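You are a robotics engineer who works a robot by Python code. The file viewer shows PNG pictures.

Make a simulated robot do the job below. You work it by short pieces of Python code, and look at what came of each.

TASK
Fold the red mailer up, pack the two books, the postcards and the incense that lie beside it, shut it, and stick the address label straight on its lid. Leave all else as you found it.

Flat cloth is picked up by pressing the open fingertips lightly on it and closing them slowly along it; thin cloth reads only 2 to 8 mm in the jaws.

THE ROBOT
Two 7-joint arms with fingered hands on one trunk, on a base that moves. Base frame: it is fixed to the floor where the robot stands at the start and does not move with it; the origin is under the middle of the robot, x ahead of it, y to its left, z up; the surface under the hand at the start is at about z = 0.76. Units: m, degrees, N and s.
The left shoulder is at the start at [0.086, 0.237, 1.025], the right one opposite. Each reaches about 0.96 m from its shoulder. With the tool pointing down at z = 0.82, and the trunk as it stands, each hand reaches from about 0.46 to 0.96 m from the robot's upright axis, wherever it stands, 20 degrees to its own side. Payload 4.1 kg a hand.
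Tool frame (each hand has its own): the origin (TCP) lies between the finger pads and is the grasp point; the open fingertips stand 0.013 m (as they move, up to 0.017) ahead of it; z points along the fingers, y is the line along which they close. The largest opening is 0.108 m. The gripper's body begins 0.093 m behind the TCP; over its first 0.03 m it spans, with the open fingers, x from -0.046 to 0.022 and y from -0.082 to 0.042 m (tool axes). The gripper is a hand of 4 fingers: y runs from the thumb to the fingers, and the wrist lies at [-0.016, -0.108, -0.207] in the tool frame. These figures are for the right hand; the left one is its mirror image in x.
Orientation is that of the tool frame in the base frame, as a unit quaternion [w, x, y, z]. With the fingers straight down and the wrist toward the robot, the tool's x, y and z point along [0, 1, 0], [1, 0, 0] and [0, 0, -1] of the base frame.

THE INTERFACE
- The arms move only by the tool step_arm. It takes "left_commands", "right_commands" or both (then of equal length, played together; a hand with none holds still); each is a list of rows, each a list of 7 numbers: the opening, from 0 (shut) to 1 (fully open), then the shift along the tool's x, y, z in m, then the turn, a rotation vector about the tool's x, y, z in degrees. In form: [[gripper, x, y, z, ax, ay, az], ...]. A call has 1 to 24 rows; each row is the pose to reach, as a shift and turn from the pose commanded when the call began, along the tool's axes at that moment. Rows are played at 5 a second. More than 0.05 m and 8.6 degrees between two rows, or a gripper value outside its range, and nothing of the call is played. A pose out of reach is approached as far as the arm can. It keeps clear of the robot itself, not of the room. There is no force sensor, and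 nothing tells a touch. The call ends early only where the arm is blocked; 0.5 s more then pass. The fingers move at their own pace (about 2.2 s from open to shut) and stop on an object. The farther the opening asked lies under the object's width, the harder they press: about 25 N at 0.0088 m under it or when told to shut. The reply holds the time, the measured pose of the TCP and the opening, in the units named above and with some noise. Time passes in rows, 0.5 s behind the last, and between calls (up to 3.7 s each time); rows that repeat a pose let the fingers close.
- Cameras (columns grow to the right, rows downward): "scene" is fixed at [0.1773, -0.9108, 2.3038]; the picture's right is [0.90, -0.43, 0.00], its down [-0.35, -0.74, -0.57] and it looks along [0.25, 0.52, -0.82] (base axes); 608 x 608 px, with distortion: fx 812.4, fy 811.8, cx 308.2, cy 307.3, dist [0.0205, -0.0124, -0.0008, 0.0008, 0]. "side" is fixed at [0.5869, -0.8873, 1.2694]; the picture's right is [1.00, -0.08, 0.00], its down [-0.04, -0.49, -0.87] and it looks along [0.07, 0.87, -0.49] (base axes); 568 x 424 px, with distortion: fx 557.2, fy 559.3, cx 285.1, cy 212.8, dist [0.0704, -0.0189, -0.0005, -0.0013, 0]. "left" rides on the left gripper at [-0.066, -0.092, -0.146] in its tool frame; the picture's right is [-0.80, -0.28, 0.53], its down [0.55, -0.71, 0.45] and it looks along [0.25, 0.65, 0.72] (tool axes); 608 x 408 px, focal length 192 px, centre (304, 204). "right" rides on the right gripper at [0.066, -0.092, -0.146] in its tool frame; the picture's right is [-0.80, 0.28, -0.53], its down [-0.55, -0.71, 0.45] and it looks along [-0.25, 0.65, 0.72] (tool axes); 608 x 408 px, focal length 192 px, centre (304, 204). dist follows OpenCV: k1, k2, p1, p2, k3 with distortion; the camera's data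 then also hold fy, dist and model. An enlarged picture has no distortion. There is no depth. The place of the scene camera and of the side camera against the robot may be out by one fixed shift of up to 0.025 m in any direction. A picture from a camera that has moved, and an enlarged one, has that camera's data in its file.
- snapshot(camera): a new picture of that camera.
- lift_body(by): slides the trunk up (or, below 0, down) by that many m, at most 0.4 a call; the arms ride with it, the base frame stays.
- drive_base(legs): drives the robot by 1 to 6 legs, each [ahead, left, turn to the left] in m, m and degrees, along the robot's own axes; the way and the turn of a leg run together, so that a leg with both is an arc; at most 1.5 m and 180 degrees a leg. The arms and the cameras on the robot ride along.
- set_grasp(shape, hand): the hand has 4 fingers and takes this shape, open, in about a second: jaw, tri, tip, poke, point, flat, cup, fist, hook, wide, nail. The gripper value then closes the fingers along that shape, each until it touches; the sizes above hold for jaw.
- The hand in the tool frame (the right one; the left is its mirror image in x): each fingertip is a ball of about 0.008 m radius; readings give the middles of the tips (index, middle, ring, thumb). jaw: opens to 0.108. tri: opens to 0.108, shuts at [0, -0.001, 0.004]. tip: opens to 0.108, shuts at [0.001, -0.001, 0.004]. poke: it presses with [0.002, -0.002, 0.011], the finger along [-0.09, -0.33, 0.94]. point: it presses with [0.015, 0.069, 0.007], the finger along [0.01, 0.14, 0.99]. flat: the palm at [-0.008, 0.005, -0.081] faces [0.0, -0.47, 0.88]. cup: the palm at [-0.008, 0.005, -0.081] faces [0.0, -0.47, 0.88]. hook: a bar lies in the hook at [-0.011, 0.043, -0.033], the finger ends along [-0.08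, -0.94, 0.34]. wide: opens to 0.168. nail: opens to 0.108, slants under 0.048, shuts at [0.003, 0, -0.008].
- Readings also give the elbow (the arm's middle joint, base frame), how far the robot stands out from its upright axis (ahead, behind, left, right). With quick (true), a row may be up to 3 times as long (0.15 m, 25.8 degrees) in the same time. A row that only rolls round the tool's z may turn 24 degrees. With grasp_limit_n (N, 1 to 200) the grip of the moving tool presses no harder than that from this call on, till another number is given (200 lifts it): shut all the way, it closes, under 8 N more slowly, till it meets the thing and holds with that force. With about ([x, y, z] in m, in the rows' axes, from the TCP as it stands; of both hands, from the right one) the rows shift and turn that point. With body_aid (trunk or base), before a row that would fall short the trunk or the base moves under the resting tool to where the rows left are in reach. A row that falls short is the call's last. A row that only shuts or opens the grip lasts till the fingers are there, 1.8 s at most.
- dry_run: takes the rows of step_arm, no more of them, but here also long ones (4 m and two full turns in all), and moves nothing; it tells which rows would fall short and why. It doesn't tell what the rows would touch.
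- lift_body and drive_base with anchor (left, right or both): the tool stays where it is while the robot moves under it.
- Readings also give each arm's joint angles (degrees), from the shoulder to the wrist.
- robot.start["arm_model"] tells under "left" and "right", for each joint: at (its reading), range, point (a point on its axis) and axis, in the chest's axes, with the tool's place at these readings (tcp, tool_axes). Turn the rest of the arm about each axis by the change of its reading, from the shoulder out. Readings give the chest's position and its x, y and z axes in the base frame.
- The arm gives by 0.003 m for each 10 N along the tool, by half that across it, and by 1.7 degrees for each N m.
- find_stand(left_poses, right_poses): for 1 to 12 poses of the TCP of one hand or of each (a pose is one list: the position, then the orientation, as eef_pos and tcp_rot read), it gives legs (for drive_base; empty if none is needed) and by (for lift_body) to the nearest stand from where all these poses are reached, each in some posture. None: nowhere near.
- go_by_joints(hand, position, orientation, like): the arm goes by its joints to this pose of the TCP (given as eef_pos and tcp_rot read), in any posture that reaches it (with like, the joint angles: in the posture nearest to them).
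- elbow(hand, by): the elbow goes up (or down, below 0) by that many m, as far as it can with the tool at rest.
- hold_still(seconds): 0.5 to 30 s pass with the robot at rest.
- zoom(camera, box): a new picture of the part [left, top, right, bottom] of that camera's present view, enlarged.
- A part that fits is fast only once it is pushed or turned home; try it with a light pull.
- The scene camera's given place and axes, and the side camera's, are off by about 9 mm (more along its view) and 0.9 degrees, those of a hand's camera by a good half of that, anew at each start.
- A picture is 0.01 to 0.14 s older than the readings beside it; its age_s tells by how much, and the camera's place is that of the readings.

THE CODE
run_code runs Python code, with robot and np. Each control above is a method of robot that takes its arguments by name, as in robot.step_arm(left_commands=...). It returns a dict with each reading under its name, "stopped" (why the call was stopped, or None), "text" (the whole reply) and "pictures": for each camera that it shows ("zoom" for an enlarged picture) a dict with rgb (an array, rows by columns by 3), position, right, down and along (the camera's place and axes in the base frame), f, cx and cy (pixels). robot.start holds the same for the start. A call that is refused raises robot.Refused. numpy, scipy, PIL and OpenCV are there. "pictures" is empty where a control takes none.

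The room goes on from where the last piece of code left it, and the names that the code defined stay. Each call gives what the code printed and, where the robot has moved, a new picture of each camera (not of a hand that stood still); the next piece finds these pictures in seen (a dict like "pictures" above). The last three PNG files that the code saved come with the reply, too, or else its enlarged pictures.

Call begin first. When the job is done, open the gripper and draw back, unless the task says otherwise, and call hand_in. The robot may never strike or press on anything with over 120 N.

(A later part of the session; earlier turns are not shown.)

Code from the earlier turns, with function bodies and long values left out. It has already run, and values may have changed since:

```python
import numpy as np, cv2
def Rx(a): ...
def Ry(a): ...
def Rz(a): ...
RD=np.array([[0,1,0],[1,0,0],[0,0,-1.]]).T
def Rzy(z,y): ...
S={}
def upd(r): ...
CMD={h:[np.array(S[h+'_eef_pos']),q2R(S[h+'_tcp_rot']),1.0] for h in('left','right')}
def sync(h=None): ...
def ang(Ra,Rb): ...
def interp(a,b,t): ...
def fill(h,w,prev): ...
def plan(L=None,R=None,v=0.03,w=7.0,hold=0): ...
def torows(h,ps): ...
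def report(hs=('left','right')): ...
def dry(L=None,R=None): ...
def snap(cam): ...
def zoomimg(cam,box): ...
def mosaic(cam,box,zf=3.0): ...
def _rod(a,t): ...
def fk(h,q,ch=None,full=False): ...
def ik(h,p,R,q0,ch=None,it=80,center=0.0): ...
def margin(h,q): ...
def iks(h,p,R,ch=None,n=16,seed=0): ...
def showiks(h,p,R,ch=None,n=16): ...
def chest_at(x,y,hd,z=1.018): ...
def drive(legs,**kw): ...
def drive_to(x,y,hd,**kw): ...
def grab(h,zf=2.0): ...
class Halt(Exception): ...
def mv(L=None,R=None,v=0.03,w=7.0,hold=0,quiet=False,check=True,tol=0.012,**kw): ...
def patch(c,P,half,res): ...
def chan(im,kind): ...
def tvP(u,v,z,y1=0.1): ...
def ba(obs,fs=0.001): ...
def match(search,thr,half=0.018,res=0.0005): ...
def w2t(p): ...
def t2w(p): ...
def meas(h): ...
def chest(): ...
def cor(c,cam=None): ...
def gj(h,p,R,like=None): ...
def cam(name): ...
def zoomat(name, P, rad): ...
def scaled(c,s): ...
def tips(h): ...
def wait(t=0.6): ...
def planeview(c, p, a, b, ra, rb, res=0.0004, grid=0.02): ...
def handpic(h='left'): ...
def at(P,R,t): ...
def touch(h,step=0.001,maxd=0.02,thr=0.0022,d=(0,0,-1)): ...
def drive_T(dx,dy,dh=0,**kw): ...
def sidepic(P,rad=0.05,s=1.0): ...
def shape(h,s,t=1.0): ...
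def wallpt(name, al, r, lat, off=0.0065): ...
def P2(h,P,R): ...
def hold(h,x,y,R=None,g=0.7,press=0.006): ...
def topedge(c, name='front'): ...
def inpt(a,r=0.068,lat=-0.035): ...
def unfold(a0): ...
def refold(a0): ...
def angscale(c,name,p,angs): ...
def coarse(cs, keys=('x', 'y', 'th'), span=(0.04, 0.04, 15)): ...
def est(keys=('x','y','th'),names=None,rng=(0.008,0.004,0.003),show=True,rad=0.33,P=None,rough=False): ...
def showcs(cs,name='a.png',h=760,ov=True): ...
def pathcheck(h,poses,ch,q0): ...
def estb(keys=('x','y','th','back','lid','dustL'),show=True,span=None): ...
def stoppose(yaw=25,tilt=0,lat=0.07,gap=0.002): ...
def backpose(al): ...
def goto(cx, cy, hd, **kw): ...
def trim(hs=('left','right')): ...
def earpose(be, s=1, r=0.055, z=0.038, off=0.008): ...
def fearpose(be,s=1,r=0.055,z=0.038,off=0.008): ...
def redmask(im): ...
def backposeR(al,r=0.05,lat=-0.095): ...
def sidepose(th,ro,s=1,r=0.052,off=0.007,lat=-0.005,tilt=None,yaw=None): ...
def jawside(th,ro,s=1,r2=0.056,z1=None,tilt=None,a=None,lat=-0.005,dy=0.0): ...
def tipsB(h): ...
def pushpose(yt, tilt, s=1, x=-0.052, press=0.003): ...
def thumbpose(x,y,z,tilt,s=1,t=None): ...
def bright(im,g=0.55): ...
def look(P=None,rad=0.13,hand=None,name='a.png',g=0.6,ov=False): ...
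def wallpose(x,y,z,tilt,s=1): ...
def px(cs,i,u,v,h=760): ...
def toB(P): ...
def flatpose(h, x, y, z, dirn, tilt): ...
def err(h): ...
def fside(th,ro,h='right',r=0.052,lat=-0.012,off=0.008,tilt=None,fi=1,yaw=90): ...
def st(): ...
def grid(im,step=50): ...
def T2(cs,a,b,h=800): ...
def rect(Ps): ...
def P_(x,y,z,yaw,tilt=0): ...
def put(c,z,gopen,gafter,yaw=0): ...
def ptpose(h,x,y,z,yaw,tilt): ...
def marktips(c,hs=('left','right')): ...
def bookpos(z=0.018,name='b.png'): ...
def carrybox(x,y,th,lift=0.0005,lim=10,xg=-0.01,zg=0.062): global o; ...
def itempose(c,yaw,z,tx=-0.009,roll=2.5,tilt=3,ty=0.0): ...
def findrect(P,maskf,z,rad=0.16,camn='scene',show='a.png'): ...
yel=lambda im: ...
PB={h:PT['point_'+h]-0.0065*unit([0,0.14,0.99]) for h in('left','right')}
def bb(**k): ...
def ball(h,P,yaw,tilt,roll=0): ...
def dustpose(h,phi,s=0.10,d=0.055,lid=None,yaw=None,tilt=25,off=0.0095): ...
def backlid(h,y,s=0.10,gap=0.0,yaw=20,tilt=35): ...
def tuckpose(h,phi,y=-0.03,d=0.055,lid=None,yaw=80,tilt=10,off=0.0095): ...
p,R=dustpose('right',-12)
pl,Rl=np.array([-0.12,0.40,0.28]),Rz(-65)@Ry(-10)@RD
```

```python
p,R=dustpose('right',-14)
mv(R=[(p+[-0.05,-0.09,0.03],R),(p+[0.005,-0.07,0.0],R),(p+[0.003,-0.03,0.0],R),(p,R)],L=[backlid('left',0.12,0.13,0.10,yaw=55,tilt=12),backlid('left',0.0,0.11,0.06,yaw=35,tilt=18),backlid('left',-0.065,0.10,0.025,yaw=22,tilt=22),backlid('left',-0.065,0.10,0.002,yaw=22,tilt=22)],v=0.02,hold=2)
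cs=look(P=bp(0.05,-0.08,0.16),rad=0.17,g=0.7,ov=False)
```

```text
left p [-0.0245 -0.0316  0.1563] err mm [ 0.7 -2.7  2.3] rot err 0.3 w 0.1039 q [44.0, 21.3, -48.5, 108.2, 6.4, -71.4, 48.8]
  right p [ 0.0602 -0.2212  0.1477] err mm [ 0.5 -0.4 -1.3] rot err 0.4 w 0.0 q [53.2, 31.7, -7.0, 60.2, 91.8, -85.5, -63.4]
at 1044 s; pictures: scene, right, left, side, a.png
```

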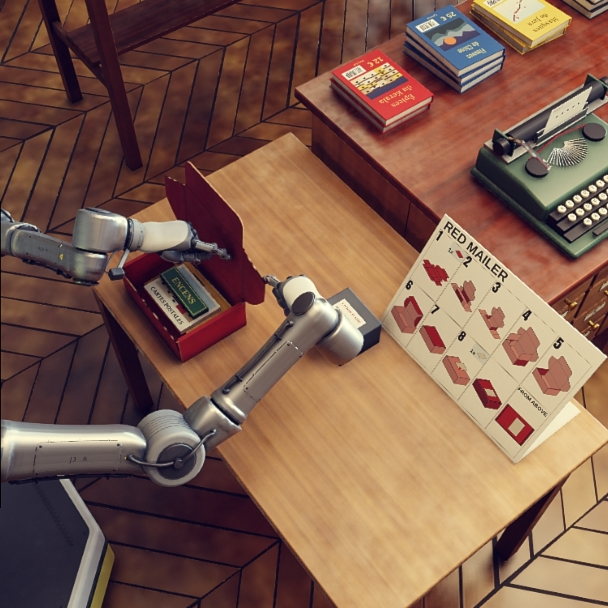

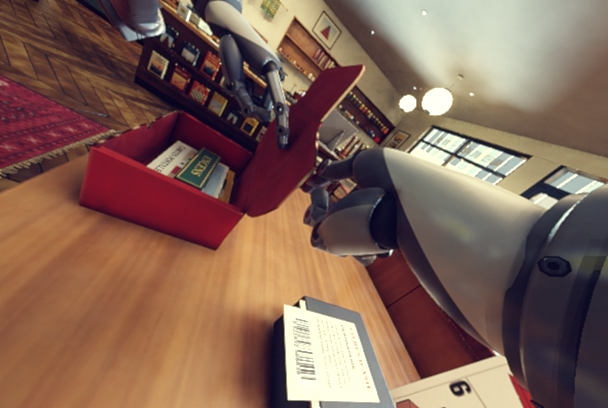

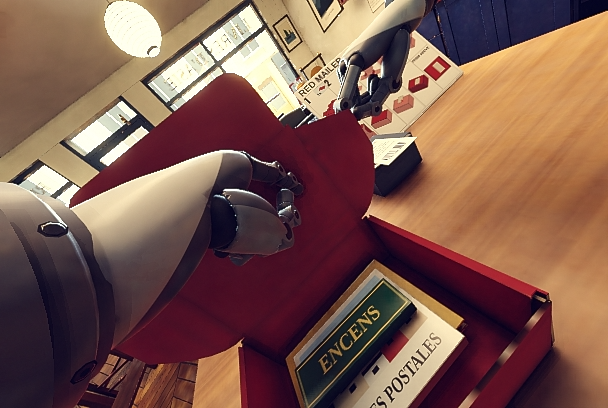

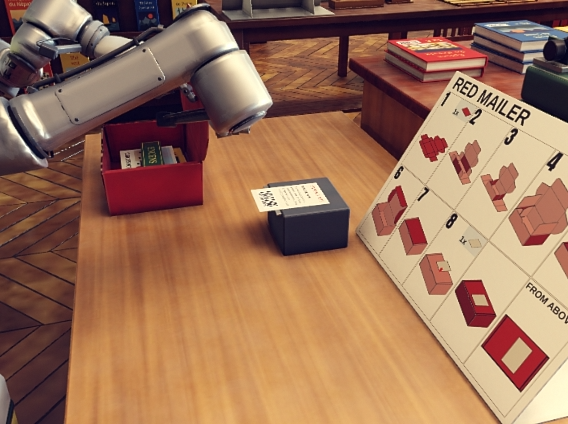

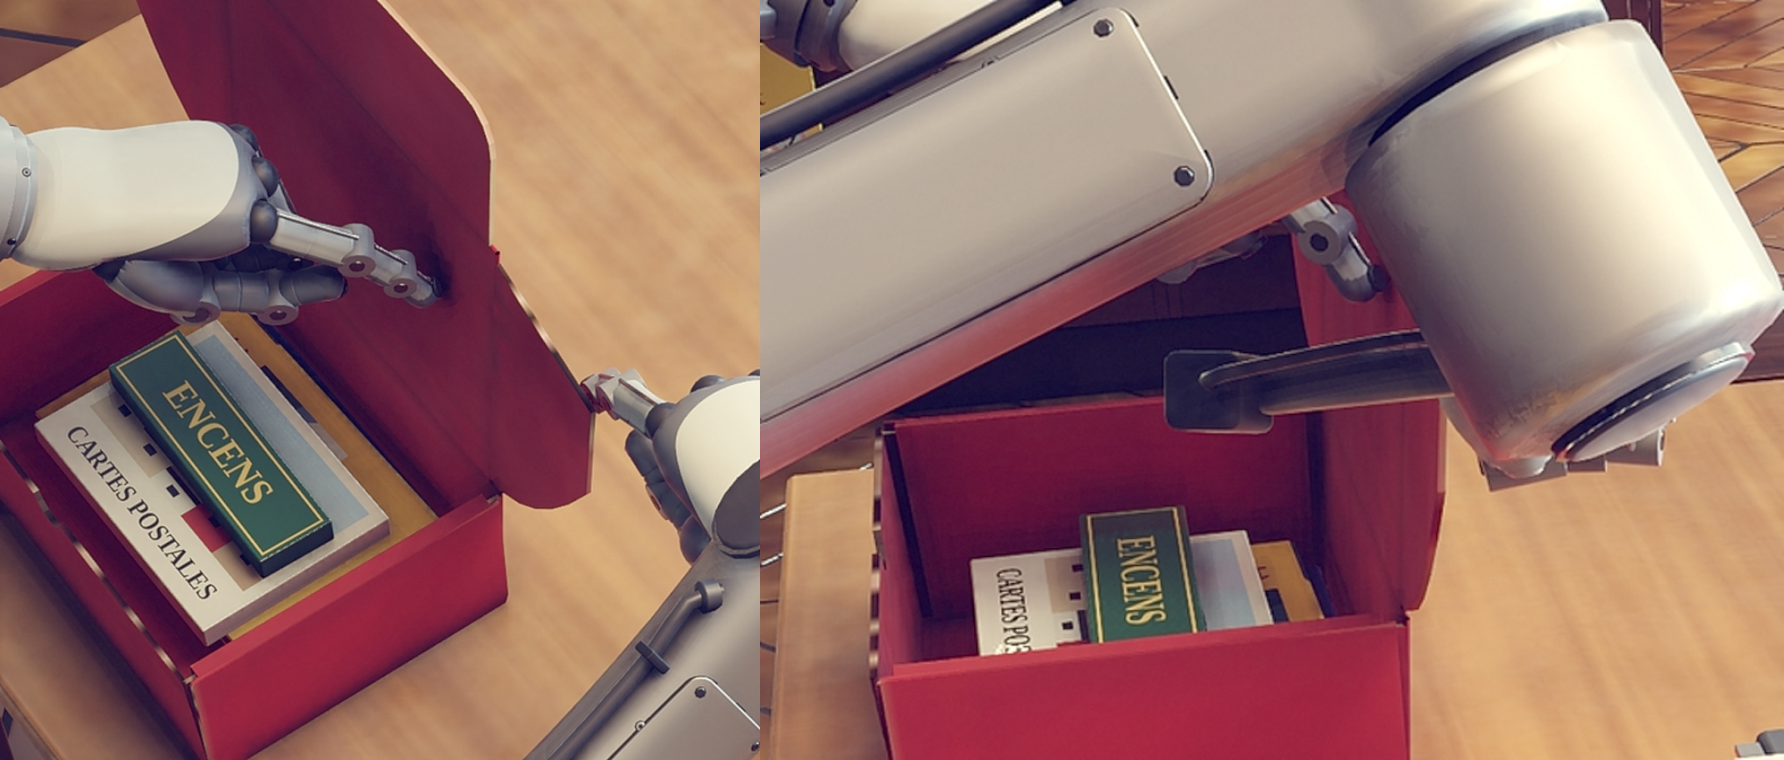

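```python
B['lid']=-2
mv(R=[dustpose('right',f) for f in range(-5,101,7)],v=0.007,hold=2)
cs=look(P=bp(0.05,-0.08,0.16),rad=0.17,g=0.7,ov=False,name='b.png')
mv(R=[dustpose('right',f) for f in range(93,35,-8)],v=0.01,quiet=True)
mv(R=[(CMD['right'][0]+[0.0,-0.05,0.01],)],L=[backlid('left',-0.06,0.10,0.03,yaw=22,tilt=22)],hold=1,quiet=True)
B['dustR']=58
cs=estb(keys=('x','y','th','back','lid','dustR'))
```

```text
right p [-0.0192 -0.1703  0.1548] err mm [-0.  -1.1  0.2] rot err 0.4 w 0.1039 q [38.7, 31.8, -7.3, 92.6, 86.8, -79.4, -42.9]
{'x': -0.0536, 'y': -0.0004, 'th': -0.6, 'back': 88.1, 'lid': -3.2, 'dustR': 61.6} 733 med 0.54 mm
at 1054 s; pictures: scene, right, left, side, b.png, a.png
```

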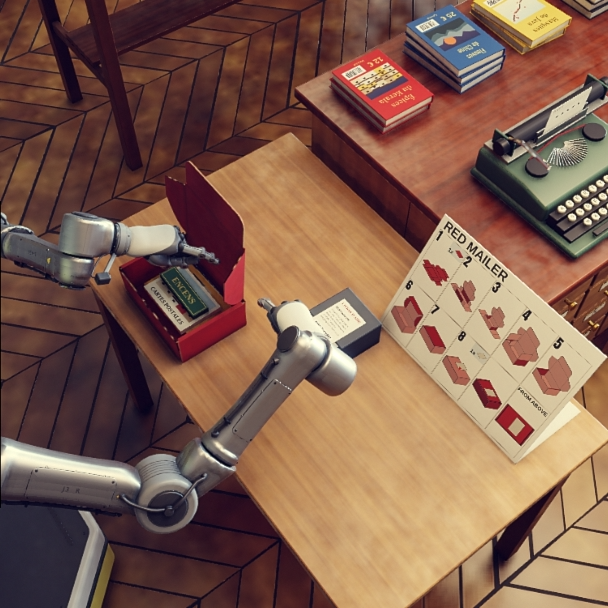

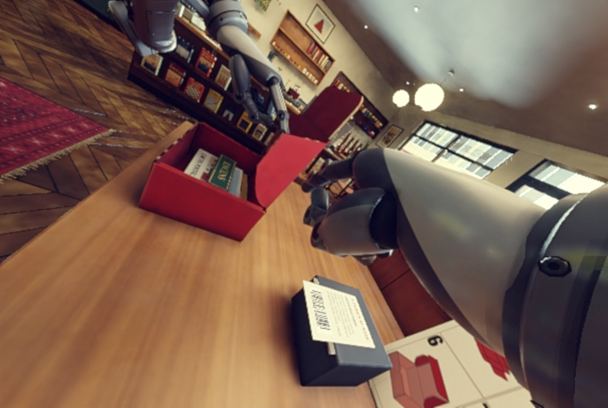

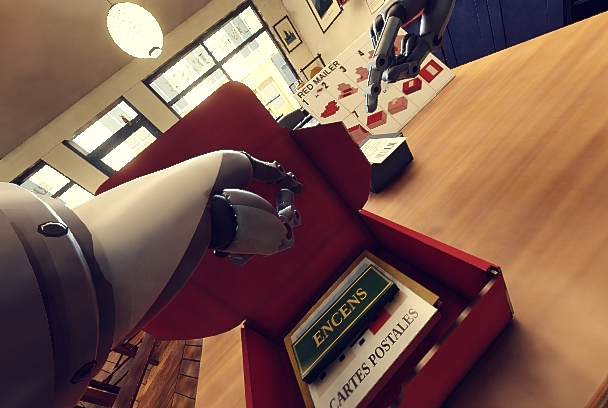

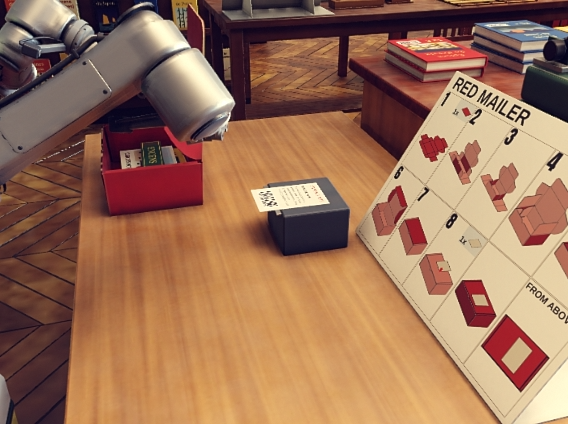

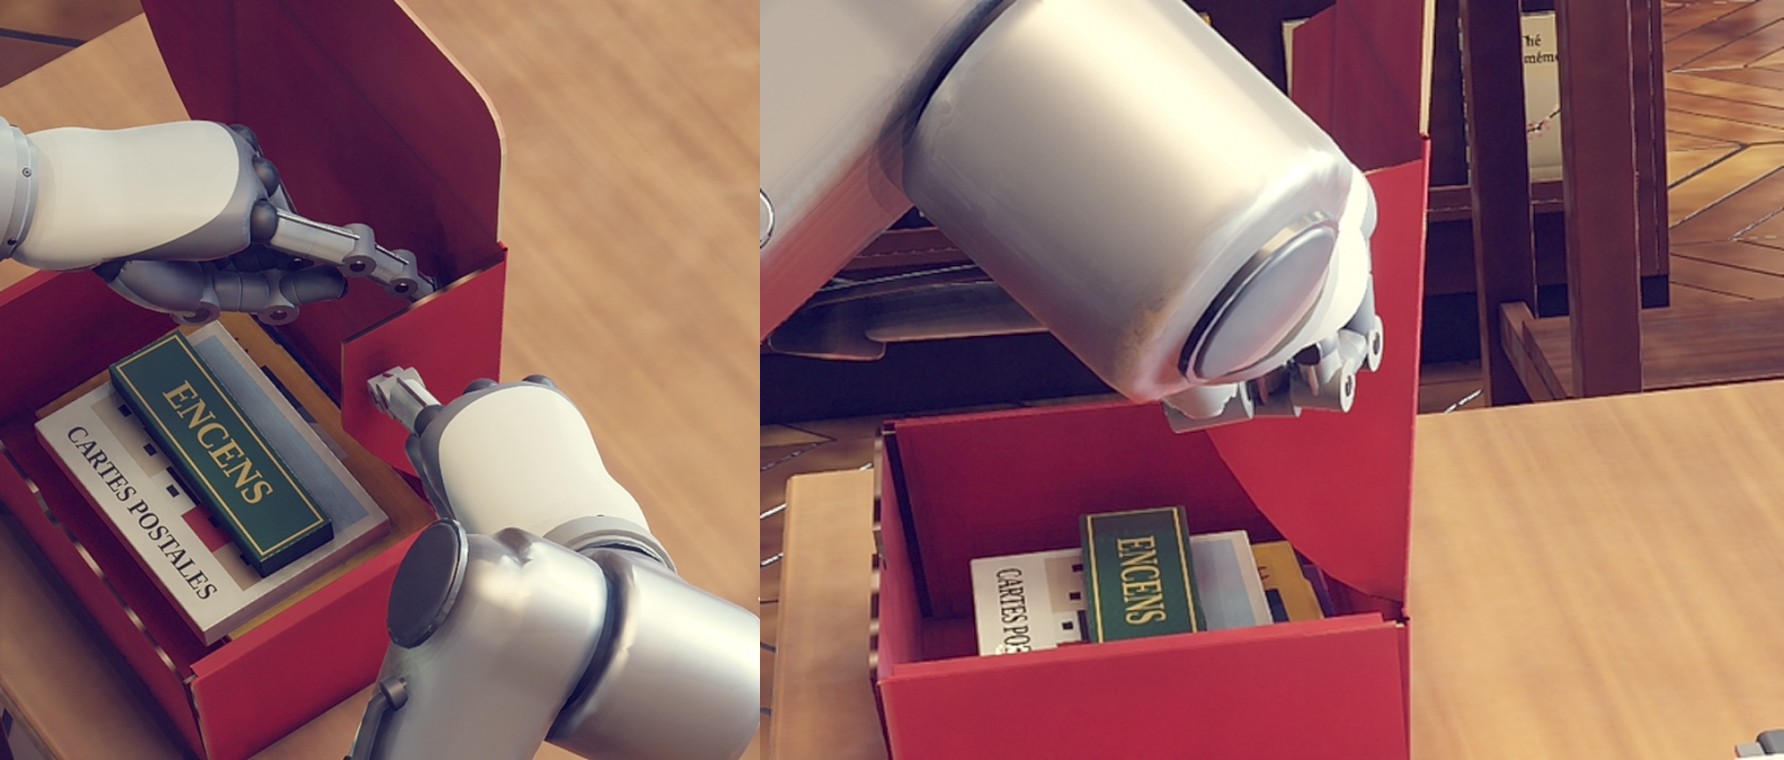

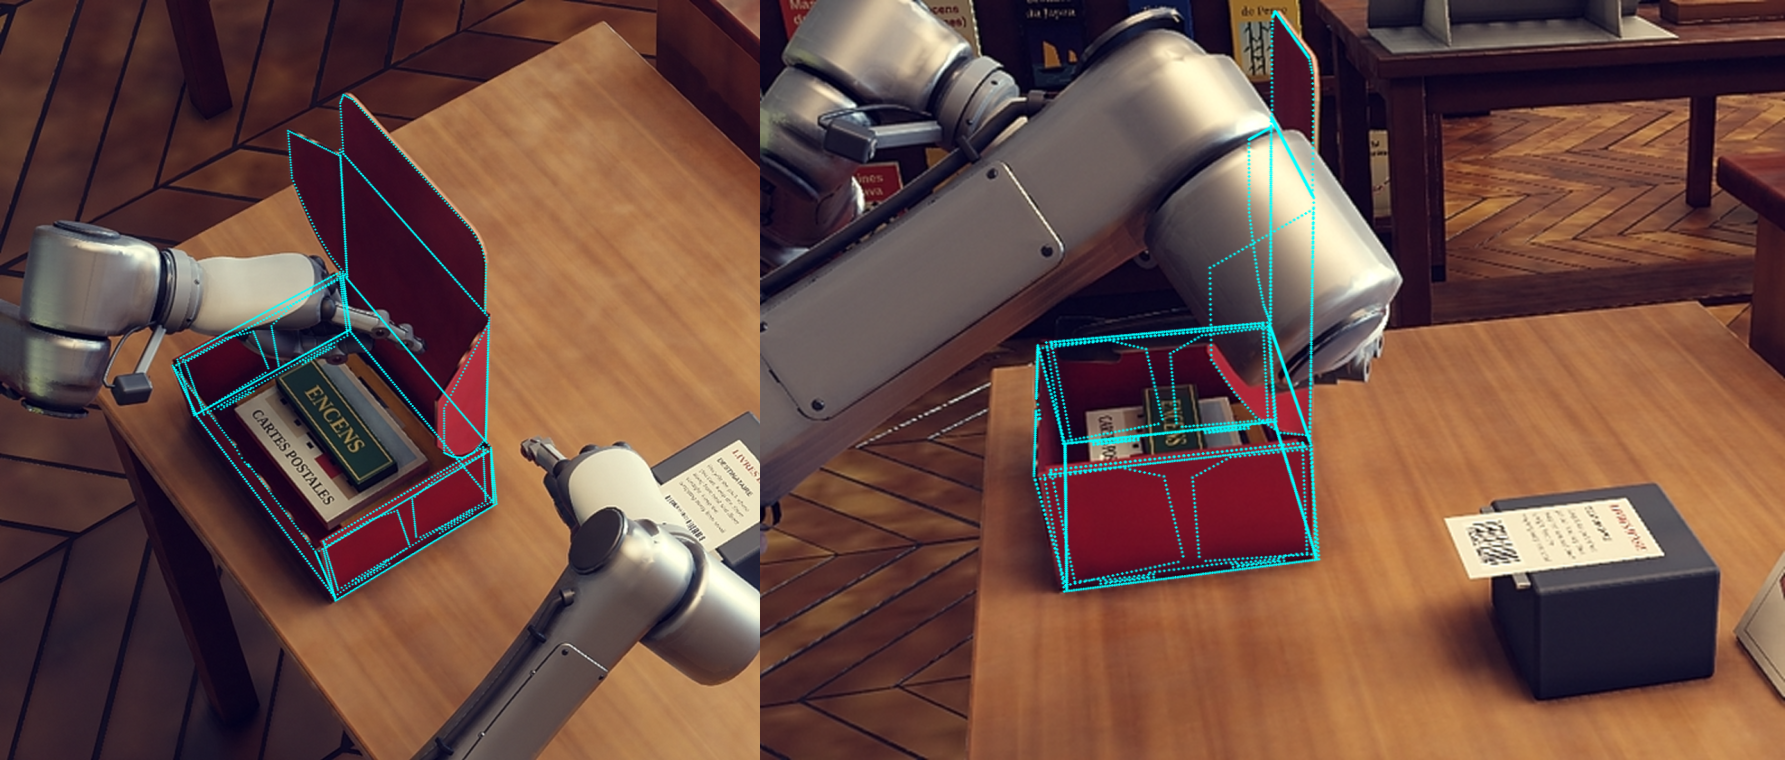

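```python
import linecache
import re
allsrc={}
for k in list(linecache.cache.keys()):
    if k.startswith('code'):
        allsrc[k]=''.join(linecache.getlines(k))
ks=sorted(allsrc,key=lambda s:int(re.sub(r'\D','',s) or 0))
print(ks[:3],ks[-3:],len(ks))
def src(name):
    out=None
    for k in ks:
        m=re.search(r'^def '+name+r'\(.*?(?=^\S)',allsrc[k]+'\n#',re.S|re.M)
        if m: out=(k,m.group(0))
    return out
for n in ['pp','bp','bR','mv','trim','estb','overlay','look','pathcheck']:
    r=src(n); print(n, r[0] if r else None); print(r[1] if r else '')
```

```text
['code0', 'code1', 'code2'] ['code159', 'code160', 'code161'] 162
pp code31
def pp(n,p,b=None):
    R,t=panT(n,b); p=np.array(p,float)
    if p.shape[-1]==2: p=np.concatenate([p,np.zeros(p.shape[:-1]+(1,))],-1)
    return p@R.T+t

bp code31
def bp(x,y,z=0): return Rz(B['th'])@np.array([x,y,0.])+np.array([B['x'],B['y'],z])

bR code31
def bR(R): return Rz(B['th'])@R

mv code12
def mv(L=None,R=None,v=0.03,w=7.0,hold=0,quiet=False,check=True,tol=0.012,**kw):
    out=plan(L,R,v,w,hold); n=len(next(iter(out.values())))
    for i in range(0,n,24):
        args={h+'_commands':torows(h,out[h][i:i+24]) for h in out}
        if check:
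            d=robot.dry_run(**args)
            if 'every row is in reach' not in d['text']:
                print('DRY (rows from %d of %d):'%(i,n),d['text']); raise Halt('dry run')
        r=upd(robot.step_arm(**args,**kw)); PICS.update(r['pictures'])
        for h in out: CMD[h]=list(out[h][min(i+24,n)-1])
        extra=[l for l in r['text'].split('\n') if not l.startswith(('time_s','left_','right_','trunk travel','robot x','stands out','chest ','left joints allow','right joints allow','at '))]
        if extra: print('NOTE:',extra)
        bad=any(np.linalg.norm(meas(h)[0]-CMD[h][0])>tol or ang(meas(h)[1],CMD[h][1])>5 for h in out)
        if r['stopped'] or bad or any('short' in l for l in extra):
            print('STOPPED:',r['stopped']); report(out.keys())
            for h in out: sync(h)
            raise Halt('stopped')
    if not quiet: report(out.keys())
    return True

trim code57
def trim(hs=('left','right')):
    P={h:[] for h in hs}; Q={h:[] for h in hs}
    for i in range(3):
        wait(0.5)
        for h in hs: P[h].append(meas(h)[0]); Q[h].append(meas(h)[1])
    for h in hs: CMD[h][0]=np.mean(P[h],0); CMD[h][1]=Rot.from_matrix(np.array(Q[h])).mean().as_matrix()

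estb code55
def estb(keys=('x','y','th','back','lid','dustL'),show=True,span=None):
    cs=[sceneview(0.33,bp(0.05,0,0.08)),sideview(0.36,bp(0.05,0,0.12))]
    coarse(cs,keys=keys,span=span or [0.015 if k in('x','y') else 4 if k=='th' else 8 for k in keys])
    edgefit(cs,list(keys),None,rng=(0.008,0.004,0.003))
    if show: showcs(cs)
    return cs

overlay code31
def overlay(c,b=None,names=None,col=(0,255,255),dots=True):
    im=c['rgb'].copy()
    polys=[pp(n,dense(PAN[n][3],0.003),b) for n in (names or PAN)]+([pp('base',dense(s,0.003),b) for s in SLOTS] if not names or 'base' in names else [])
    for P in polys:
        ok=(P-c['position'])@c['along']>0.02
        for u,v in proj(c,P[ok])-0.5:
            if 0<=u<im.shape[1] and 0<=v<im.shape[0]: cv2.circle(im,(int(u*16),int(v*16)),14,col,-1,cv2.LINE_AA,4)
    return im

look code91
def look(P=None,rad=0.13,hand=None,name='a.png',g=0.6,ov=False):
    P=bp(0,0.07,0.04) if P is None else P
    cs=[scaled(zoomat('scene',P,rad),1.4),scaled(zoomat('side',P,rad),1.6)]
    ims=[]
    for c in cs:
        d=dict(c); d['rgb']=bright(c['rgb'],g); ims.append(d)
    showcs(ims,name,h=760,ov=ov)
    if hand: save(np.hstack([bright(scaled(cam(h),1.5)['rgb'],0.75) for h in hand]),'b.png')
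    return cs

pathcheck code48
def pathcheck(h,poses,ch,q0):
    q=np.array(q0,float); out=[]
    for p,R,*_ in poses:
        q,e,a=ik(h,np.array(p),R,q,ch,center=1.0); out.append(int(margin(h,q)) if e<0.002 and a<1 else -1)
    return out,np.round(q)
at 1054 s; pictures: none, as the robot has not moved
```

```python
for k in ks[-7:-2]:
    print('#',k); print(allsrc[k][:1400])
cs=estb(('x','y','th','back','lid','dustL','dustR'))
print({k:round(v,4) for k,v in B.items()})
```

```text
# code155
mv(R=[P_(-0.14,-0.45,0.2,70)],L=[(np.array([-0.22,0.05,0.26]),Rz(-50)@Ry(-15)@RD)],quiet=True)
goto(-0.71,0.0,0)
upd(robot.lift_body(by=0.04)); wait(1); trim()
shape('left','point',0); shape('right','point')
p,R=dustpose('right',-12)
mv(R=[(p+[-0.03,-0.08,0.03],R),(p+[0.0,-0.06,0.0],R),(p,R)],L=[backlid('left',0.05,0.12,0.1,yaw=35,tilt=20),backlid('left',-0.065,0.10,0.03,tilt=25),backlid('left',-0.065,0.10,0.002,tilt=25)],v=0.02,hold=2)
cs=look(P=bp(0.05,-0.08,0.16),rad=0.17,g=0.7,ov=False)

# code156
report(); print(w2t(S['left_elbow']),w2t(S['right_elbow']),chest()[0])
pl,Rl=np.array([-0.2,0.22,0.28]),Rz(-45)@Ry(-10)@RD
showiks('left',pl,Rl)

# code157
pl,Rl=np.array([-0.12,0.40,0.28]),Rz(-65)@Ry(-10)@RD
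mv(L=[(pl,Rl)],R=[(np.array([-0.1,-0.3,0.24]),Rz(75)@Ry(-20)@RD)])
o_=showiks('left',pl,Rl); print(w2t(S['left_elbow']),w2t(S['right_elbow']))

# code158
p,R=dustpose('right',-14)
mv(R=[(p+[-0.05,-0.09,0.03],R),(p+[0.005,-0.07,0.0],R),(p+[0.003,-0.03,0.0],R),(p,R)],L=[backlid('left',0.12,0.13,0.10,yaw=55,tilt=12),backlid('left',0.0,0.11,0.06,yaw=35,tilt=18),backlid('left',-0.065,0.10,0.025,yaw=22,tilt=22),backlid('left',-0.065,0.10,0.002,yaw=22,tilt=22)],v=0.02,hold=2)
cs=look(P=bp(0.05,-0.08,0.16),rad=0.17,g=0.7,ov=False)

# code159
B['lid']=-2
mv(R=[dustpose('right',f) for f in range(-5,101,7)],v=0.007,hold=2)
cs=look(P=bp(0.05,-0.08,0.16),rad=0.17,g=0.7,ov=False,name='b.png')
mv(R=[dustpose('right',f) for f in range(93,35,-8)],v=0.01,quiet=True)
mv(R=[(CMD['right'][0]+[0.0,-0.05,0.01],)],L=[backlid('left',-0.06,0.10,0.03,yaw=22,tilt=22)],hold=1,quiet=True)
B['dustR']=58
cs=estb(keys=('x','y','th','back','lid','dustR'))

{'x': -0.0534, 'y': -0.0001, 'th': -0.9, 'back': 87.8, 'lid': -2.7, 'dustL': 9.4, 'dustR': 64.4} 763 med 0.59 mm
{'x': -0.0534, 'y': -0.0001, 'th': -0.8573, 'front': 84.6418, 'back': 87.7501, 'lid': -2.658, 'tuck': 0.3906, 'feL': 91, 'feR': 90, 'beL': 91, 'beR': 94, 'dustL': 9.4411, 'dustR': 64.4386, 'sideL': 90, 'sideR': 90, 'spineL': 90, 'spineR': 90, 'inL': 90, 'inR': 90}
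at 1054 s; pictures: a.png
```

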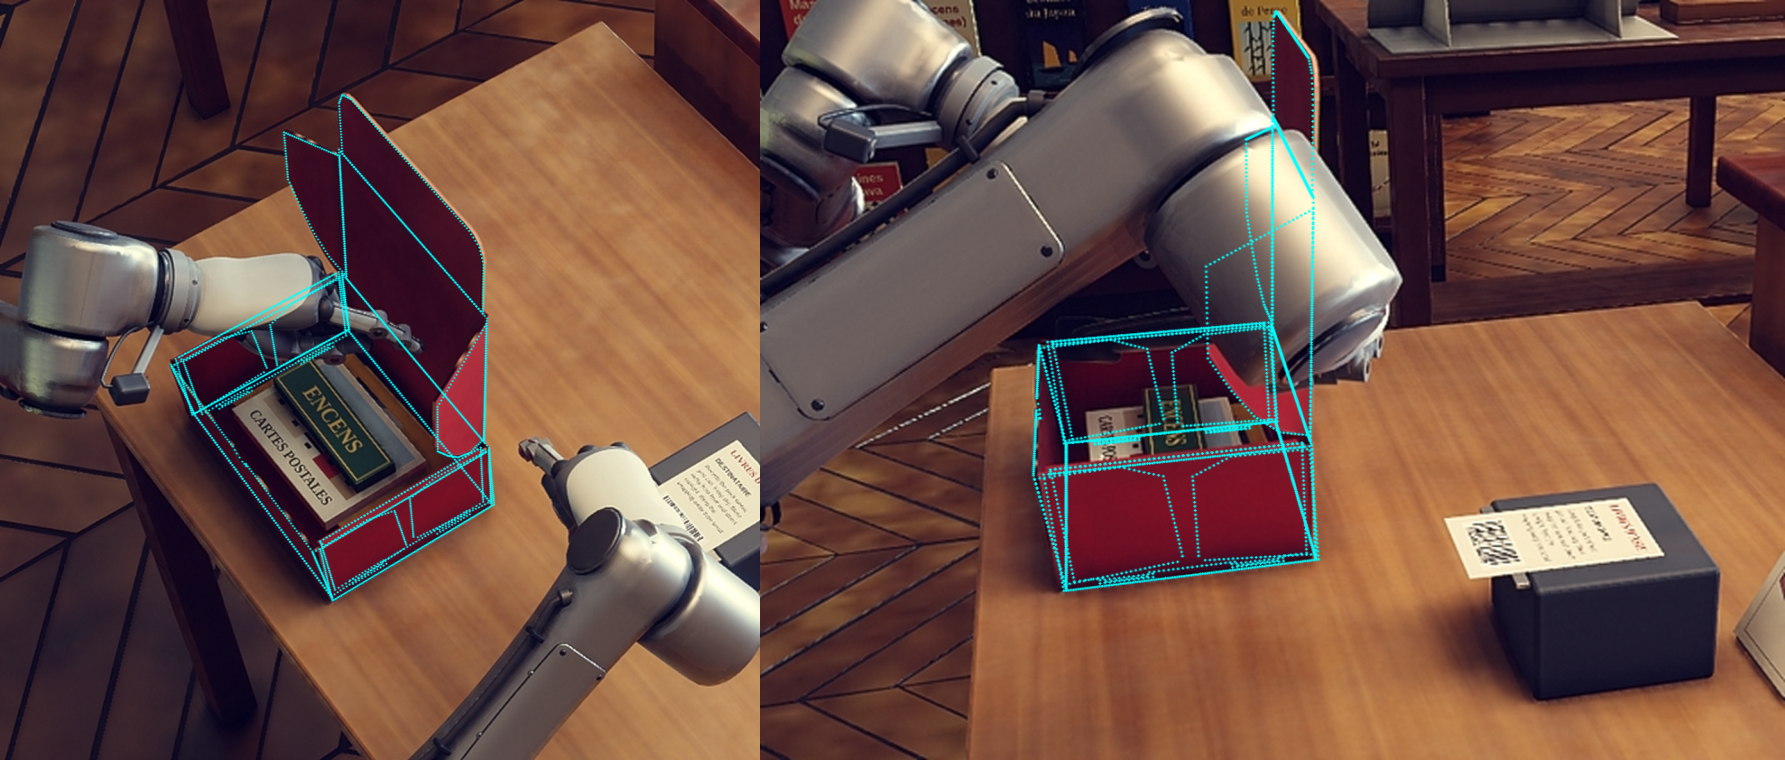

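```python
pl,Rl=np.array([-0.12,0.40,0.28]),Rz(-65)@Ry(-10)@RD
pr,Rr=np.array([-0.12,-0.40,0.28]),Rz(65)@Ry(-10)@RD
mv(L=[backlid('left',0.0,0.11,0.06,yaw=35,tilt=18),backlid('left',0.12,0.13,0.10,yaw=55,tilt=12),(pl,Rl)],R=[(np.array([-0.02,-0.33,0.22]),Rz(72)@Ry(-18)@RD),(pr,Rr)],v=0.025)
print(np.round(S['left_joints']) if 'left_joints' in S else [k for k in S])
```

```text
left p [-0.1199  0.3966  0.2808] err mm [ 0.1 -3.4  0.8] rot err 0.4 w 0.0 q [35.5, 81.5, -15.2, 102.5, 118.6, -70.5, -39.3]
  right p [-0.1211 -0.4003  0.28  ] err mm [-1.1 -0.3 -0. ] rot err 0.3 w 0.1039 q [32.1, 58.6, 9.1, 103.6, 99.3, -95.2, -30.7]
['stopped', 'text', 'time_s', 'left_eef_pos', 'left_tcp_rot', 'left_grip_width', 'left_shape', 'left_fingertips', 'left_joint angles', 'left_elbow', 'right_eef_pos', 'right_tcp_rot', 'right_grip_width', 'right_shape', 'right_fingertips', 'right_joint angles', 'right_elbow', 'trunk travel left (down, up)', 'robot x, y, heading', 'stands out', 'chest position', 'chest axes', 'arm_model', "right joints allow a turn about the tool's z of", 'right hand out of reach, approached as far as the arm can', "left joints allow a turn about the tool's z of"]
at 1059 s; pictures: scene, right, left, side
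```

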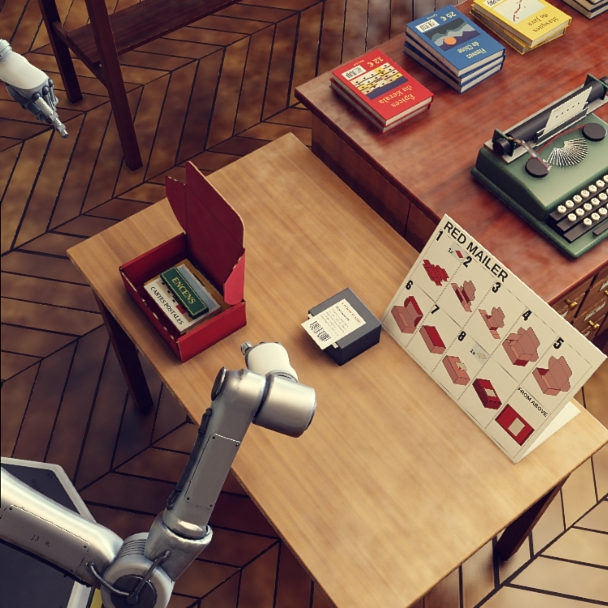

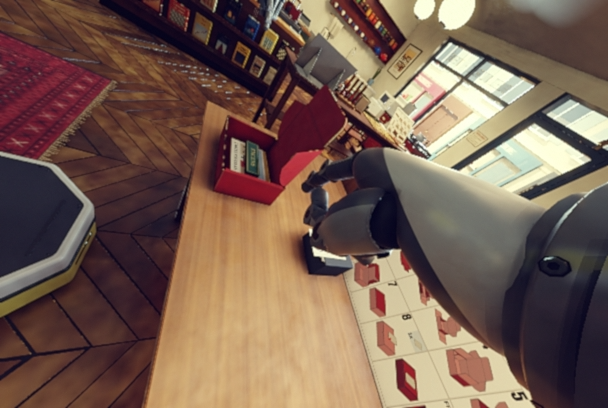

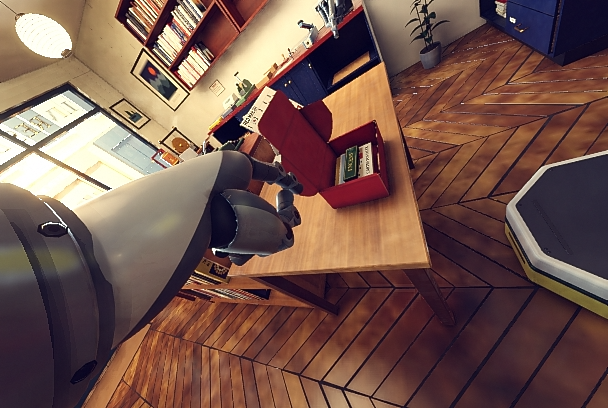

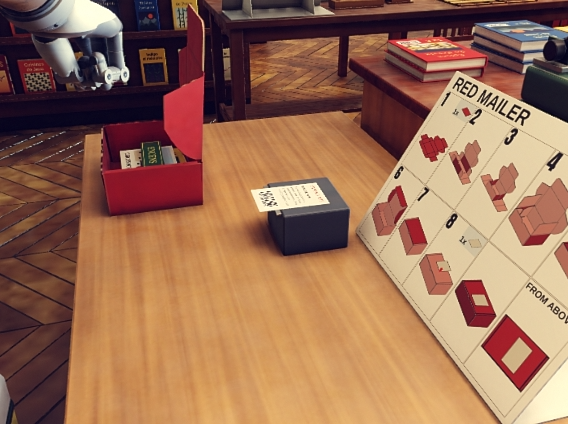

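```python
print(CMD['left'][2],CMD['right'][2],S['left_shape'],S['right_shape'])
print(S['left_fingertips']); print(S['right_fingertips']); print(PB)
print(src('shape')[1]); print(src('tips')[1]); print(src('report')[1])
cs=estb(('x','y','th','back','lid','dustL','dustR','tuck','front'))
```

```text
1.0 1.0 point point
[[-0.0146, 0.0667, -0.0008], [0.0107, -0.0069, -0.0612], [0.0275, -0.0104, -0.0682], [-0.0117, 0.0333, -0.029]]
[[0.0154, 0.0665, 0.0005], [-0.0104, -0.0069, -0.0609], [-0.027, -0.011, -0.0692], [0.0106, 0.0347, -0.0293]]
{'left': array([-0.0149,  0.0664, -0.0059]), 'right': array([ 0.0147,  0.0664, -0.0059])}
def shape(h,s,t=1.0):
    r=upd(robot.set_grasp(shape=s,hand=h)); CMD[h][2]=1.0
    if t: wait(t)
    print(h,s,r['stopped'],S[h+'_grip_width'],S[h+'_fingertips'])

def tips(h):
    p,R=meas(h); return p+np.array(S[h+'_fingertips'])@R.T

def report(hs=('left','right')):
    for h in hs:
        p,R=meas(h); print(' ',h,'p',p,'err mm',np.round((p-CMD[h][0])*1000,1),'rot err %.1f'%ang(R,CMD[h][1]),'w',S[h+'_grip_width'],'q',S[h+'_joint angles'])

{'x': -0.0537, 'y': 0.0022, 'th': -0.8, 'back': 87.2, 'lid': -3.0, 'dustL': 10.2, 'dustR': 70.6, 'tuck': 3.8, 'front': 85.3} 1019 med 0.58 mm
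at 1059 s; pictures: a.png
```

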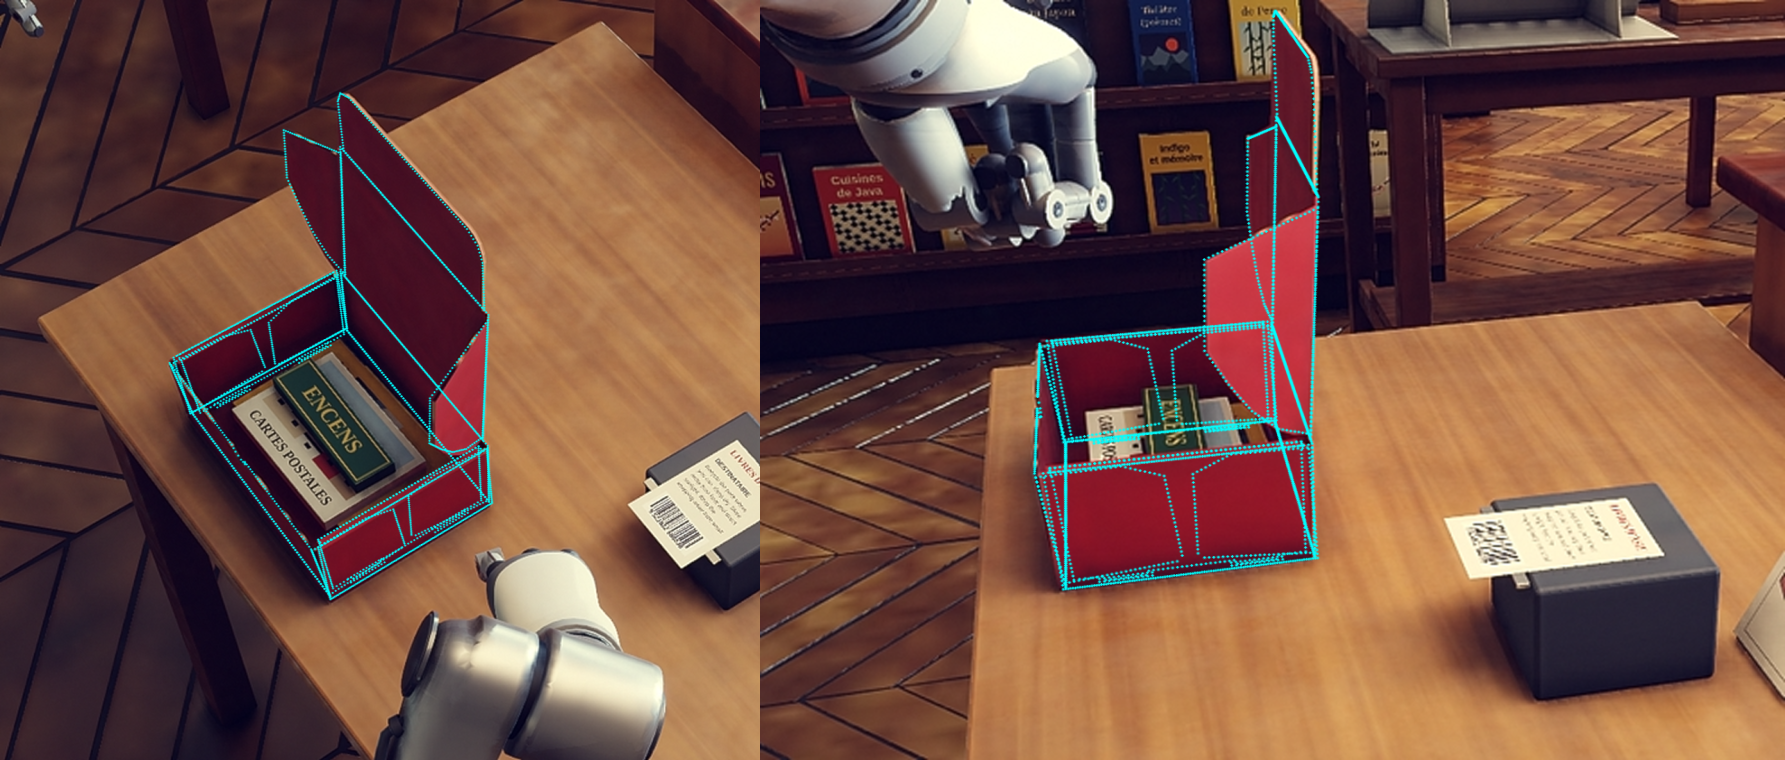

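```python
B.update(y=0.0003,dustR=65,lid=-3,back=87.7,tuck=1)
p,R=dustpose('left',-14)
mv(L=[(p+[-0.05,0.09,0.03],R),(p+[0.005,0.07,0.0],R),(p+[0.003,0.03,0.0],R),(p,R)],R=[backlid('right',-0.12,0.16,0.125,yaw=55,tilt=12),backlid('right',0.0,0.12,0.085,yaw=35,tilt=18),backlid('right',0.065,0.10,0.025,yaw=22,tilt=22),backlid('right',0.065,0.10,0.002,yaw=22,tilt=22)],v=0.02,hold=2)
cs=look(P=bp(0.05,0.05,0.16),rad=0.19,g=0.7,ov=False)
```

```text
DRY (rows from 0 of 29): left hand would fall short: row 19, 20, 21, 22 (row 19: the arm is stretched; short by 0.006 m and 0.0 degrees; another posture of the arm reaches the last pose; with body_aid the robot looks for a place from which the rows are in reach)
left fingertips at the last pose, as now bent (base frame): [[0.468, 0.343, 0.943], [0.456, 0.439, 0.967], [0.469, 0.45, 0.972], [0.456, 0.383, 0.955]]
right fingertips at the last pose, as now bent (base frame): [[0.427, 0.192, 0.951], [0.367, 0.119, 0.981], [0.372, 0.101, 0.986], [0.396, 0.165, 0.966]]
Traceback (most recent call last):
  File "code165", line 3, in <module>
    mv(L=[(p+[-0.05,0.09,0.03],R),(p+[0.005,0.07,0.0],R),(p+[0.003,0.03,0.0],R),(p,R)],R=[backlid('right',-0.12,0.16,0.125,yaw=55,tilt=12),backlid('right',0.0,0.12,0.085,yaw=35,tilt=18),backlid('right',0.065,0.10,0.025,yaw=22,tilt=22),backlid('right',0.065,0.10,0.002,yaw=22,tilt=22)],v=0.02,hold=2)
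    ~~^^^^^^^^^^^^^^^^^^^^^^^^^^^^^^^^^^^^^^^^^^^^^^^^^^^^^^^^^^^^^^^^^^^^^^^^^^^^^^^^^^^^^^^^^^^^^^^^^^^^^^^^^^^^^^^^^^^^^^^^^^^^^^^^^^^^^^^^^^^^^^^^^^^^^^^^^^^^^^^^^^^^^^^^^^^^^^^^^^^^^^^^^^^^^^^^^^^^^^^^^^^^^^^^^^^^^^^^^^^^^^^^^^^^^^^^^^^^^^^^^^^^^^^^^^^^^^^^^^^^^^^^^^^^^^^^^^^^^^^^^^^^^^^^^^^^^
Halt: dry run
at 1059 s; pictures: scene, side
```

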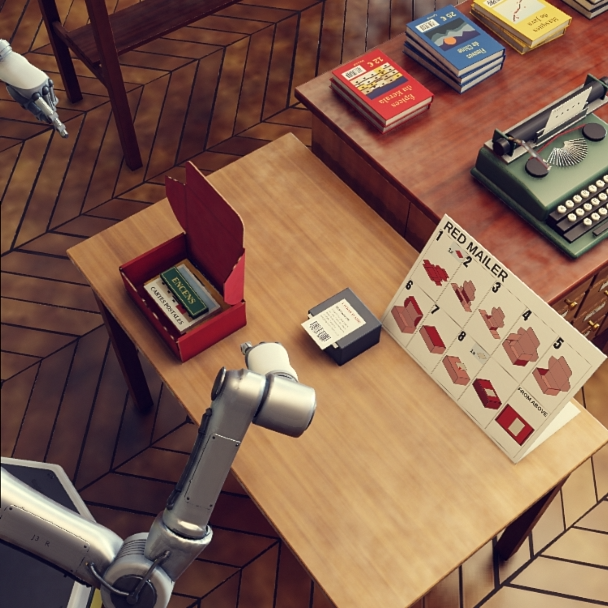

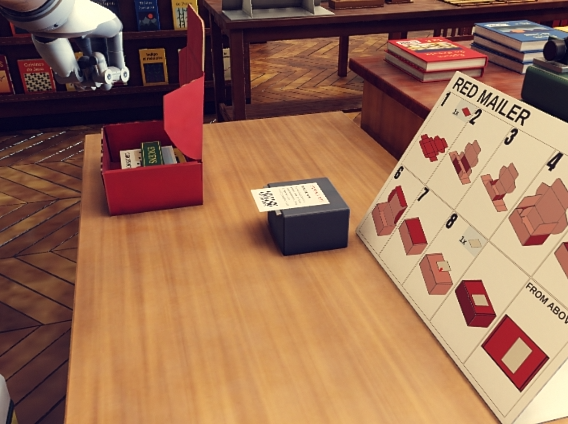

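```python
ch=chest(); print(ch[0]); print(src('chest')[1]); print(src('goto')[1]); print(src('ik')[1][:1500])
p,R=dustpose('left',-14)
PL=[(p+[-0.05,0.09,0.03],R),(p+[0.005,0.07,0.0],R),(p+[0.003,0.03,0.0],R),(p,R)]+[dustpose('left',f) for f in range(-5,101,15)]
PR=[backlid('right',-0.12,0.16,0.125,yaw=55,tilt=12),backlid('right',0.0,0.12,0.085,yaw=35,tilt=18),backlid('right',0.065,0.10,0.025,yaw=22,tilt=22),backlid('right',0.065,0.10,0.002,yaw=22,tilt=22)]
for dx in [0,0.02,0.04]:
    c2=(ch[0]+[dx,0,0],ch[1])
    print(dx,pathcheck('left',PL,c2,S['left_joint angles']),pathcheck('right',PR,c2,S['right_joint angles']))
print(w2t(S['left_elbow']),w2t(S['right_elbow']),S['stands out'])
```

```text
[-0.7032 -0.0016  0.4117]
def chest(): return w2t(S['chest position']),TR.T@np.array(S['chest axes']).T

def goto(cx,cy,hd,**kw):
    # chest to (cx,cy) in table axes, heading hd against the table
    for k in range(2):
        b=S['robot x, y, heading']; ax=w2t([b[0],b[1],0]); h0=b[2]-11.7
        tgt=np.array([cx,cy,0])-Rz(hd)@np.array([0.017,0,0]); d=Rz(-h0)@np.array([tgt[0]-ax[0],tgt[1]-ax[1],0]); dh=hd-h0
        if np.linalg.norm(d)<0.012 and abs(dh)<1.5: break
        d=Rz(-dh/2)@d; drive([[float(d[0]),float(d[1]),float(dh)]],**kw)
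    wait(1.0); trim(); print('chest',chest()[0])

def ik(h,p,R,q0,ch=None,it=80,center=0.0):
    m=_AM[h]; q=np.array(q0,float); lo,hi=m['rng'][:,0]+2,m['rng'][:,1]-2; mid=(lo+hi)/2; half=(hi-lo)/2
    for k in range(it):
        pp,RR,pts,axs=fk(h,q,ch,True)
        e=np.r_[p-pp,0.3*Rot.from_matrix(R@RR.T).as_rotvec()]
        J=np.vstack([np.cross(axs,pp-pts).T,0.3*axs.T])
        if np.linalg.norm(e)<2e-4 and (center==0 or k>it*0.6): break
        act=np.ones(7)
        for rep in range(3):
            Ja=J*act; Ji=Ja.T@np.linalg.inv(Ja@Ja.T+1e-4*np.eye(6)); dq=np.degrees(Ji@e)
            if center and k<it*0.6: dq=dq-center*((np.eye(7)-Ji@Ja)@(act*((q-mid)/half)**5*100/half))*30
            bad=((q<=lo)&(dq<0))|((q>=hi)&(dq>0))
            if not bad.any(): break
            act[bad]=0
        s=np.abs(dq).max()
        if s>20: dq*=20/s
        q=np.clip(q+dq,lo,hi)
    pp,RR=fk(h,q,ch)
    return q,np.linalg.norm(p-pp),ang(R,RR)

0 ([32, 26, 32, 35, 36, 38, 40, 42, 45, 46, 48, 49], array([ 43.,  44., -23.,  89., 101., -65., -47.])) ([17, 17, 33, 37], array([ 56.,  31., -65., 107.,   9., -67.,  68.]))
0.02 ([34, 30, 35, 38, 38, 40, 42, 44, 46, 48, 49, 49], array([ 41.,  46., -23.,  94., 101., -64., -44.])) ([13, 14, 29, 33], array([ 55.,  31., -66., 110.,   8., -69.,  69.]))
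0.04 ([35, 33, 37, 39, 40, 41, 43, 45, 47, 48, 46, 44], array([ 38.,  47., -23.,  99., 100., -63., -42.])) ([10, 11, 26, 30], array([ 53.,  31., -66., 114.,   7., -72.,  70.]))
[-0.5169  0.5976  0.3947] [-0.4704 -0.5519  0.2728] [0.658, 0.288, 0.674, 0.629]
at 1059 s; pictures: none, as the robot has not moved
```

```python
r=upd(robot.elbow(hand='left',by=-0.11)); print(r['text'][-300:]); wait(0.5); report()
mv(L=PL[:4],R=PR,v=0.02,hold=2)
cs=look(P=bp(0.05,0.05,0.16),rad=0.19,g=0.7,ov=False)
```

```text
t_elbow: [0.0914, -0.4947, 1.0378]
trunk travel left (down, up): [-0.681, 0.259]
robot x, y, heading: [-0.2706, -0.0068, 11.7]
stands out: [0.658, 0.288, 0.629, 0.629]
chest position: [-0.2479, -0.0033, 1.1764]
chest axes: [[0.9796, 0.2002, -0.0187], [-0.2003, 0.9797, 0.0], [0.0184, 0.0037, 0.9998]]
  left p [-0.12    0.3969  0.2807] err mm [-0.  -3.1  0.7] rot err 0.2 w 0.0 q [31.7, 58.5, 9.9, 103.6, 99.5, -95.6, -30.8]
  right p [-0.1209 -0.4004  0.2796] err mm [-0.9 -0.4 -0.4] rot err 0.3 w 0.1039 q [32.1, 58.6, 9.1, 103.7, 99.3, -95.2, -30.6]
DRY (rows from 0 of 29): left hand would fall short: row 19, 20, 21, 22 (row 19: the arm is stretched; short by 0.005 m and 0.0 degrees; another posture of the arm reaches the last pose; with body_aid the robot looks for a place from which the rows are in reach)
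left fingertips at the last pose, as now bent (base frame): [[0.468, 0.343, 0.943], [0.456, 0.439, 0.967], [0.469, 0.45, 0.972], [0.456, 0.383, 0.955]]
right fingertips at the last pose, as now bent (base frame): [[0.427, 0.192, 0.951], [0.367, 0.119, 0.981], [0.372, 0.101, 0.986], [0.396, 0.165, 0.966]]
Traceback (most recent call last):
  File "code167", line 2, in <module>
    mv(L=PL[:4],R=PR,v=0.02,hold=2)
    ~~^^^^^^^^^^^^^^^^^^^^^^^^^^^^^
Halt: dry run
at 1060 s; pictures: scene, side
```

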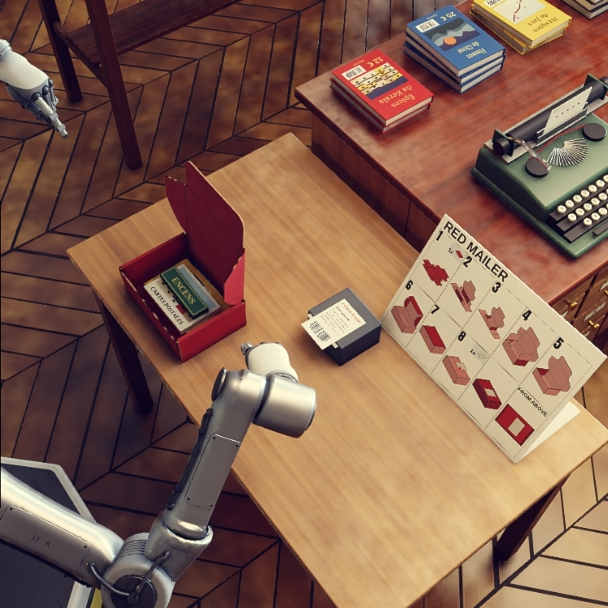

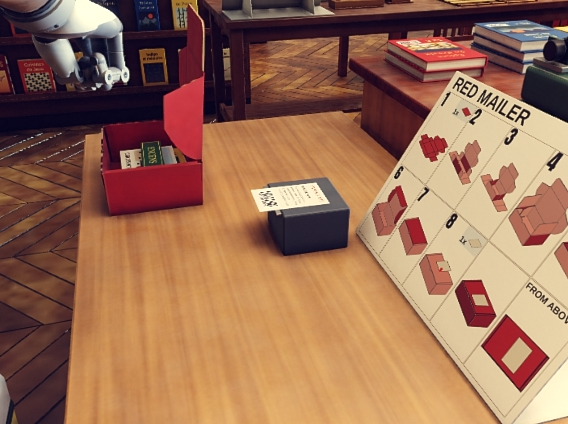

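```python
p,R=dustpose('left',-9)
PL=[(p+[-0.05,0.10,0.03],R),(p+[-0.012,0.07,0.01],R),(p+[-0.002,0.04,0.005],R),(p,R)]
mv(L=PL[:4],R=PR,v=0.02,hold=2)
cs=look(P=bp(0.05,0.05,0.16),rad=0.19,g=0.7,ov=False)
```

```text
left p [0.0652 0.2181 0.1506] err mm [ 1.2 -2.9  2.2] rot err 0.5 w 0.0 q [54.5, 31.0, -5.5, 56.8, 90.9, -87.3, -65.8]
  right p [-0.0207  0.0292  0.1544] err mm [-0.5  0.2  0.2] rot err 0.2 w 0.0 q [39.3, 12.1, -40.3, 105.6, 2.2, -73.5, 38.3]
at 1068 s; pictures: scene, right, left, side, a.png
```

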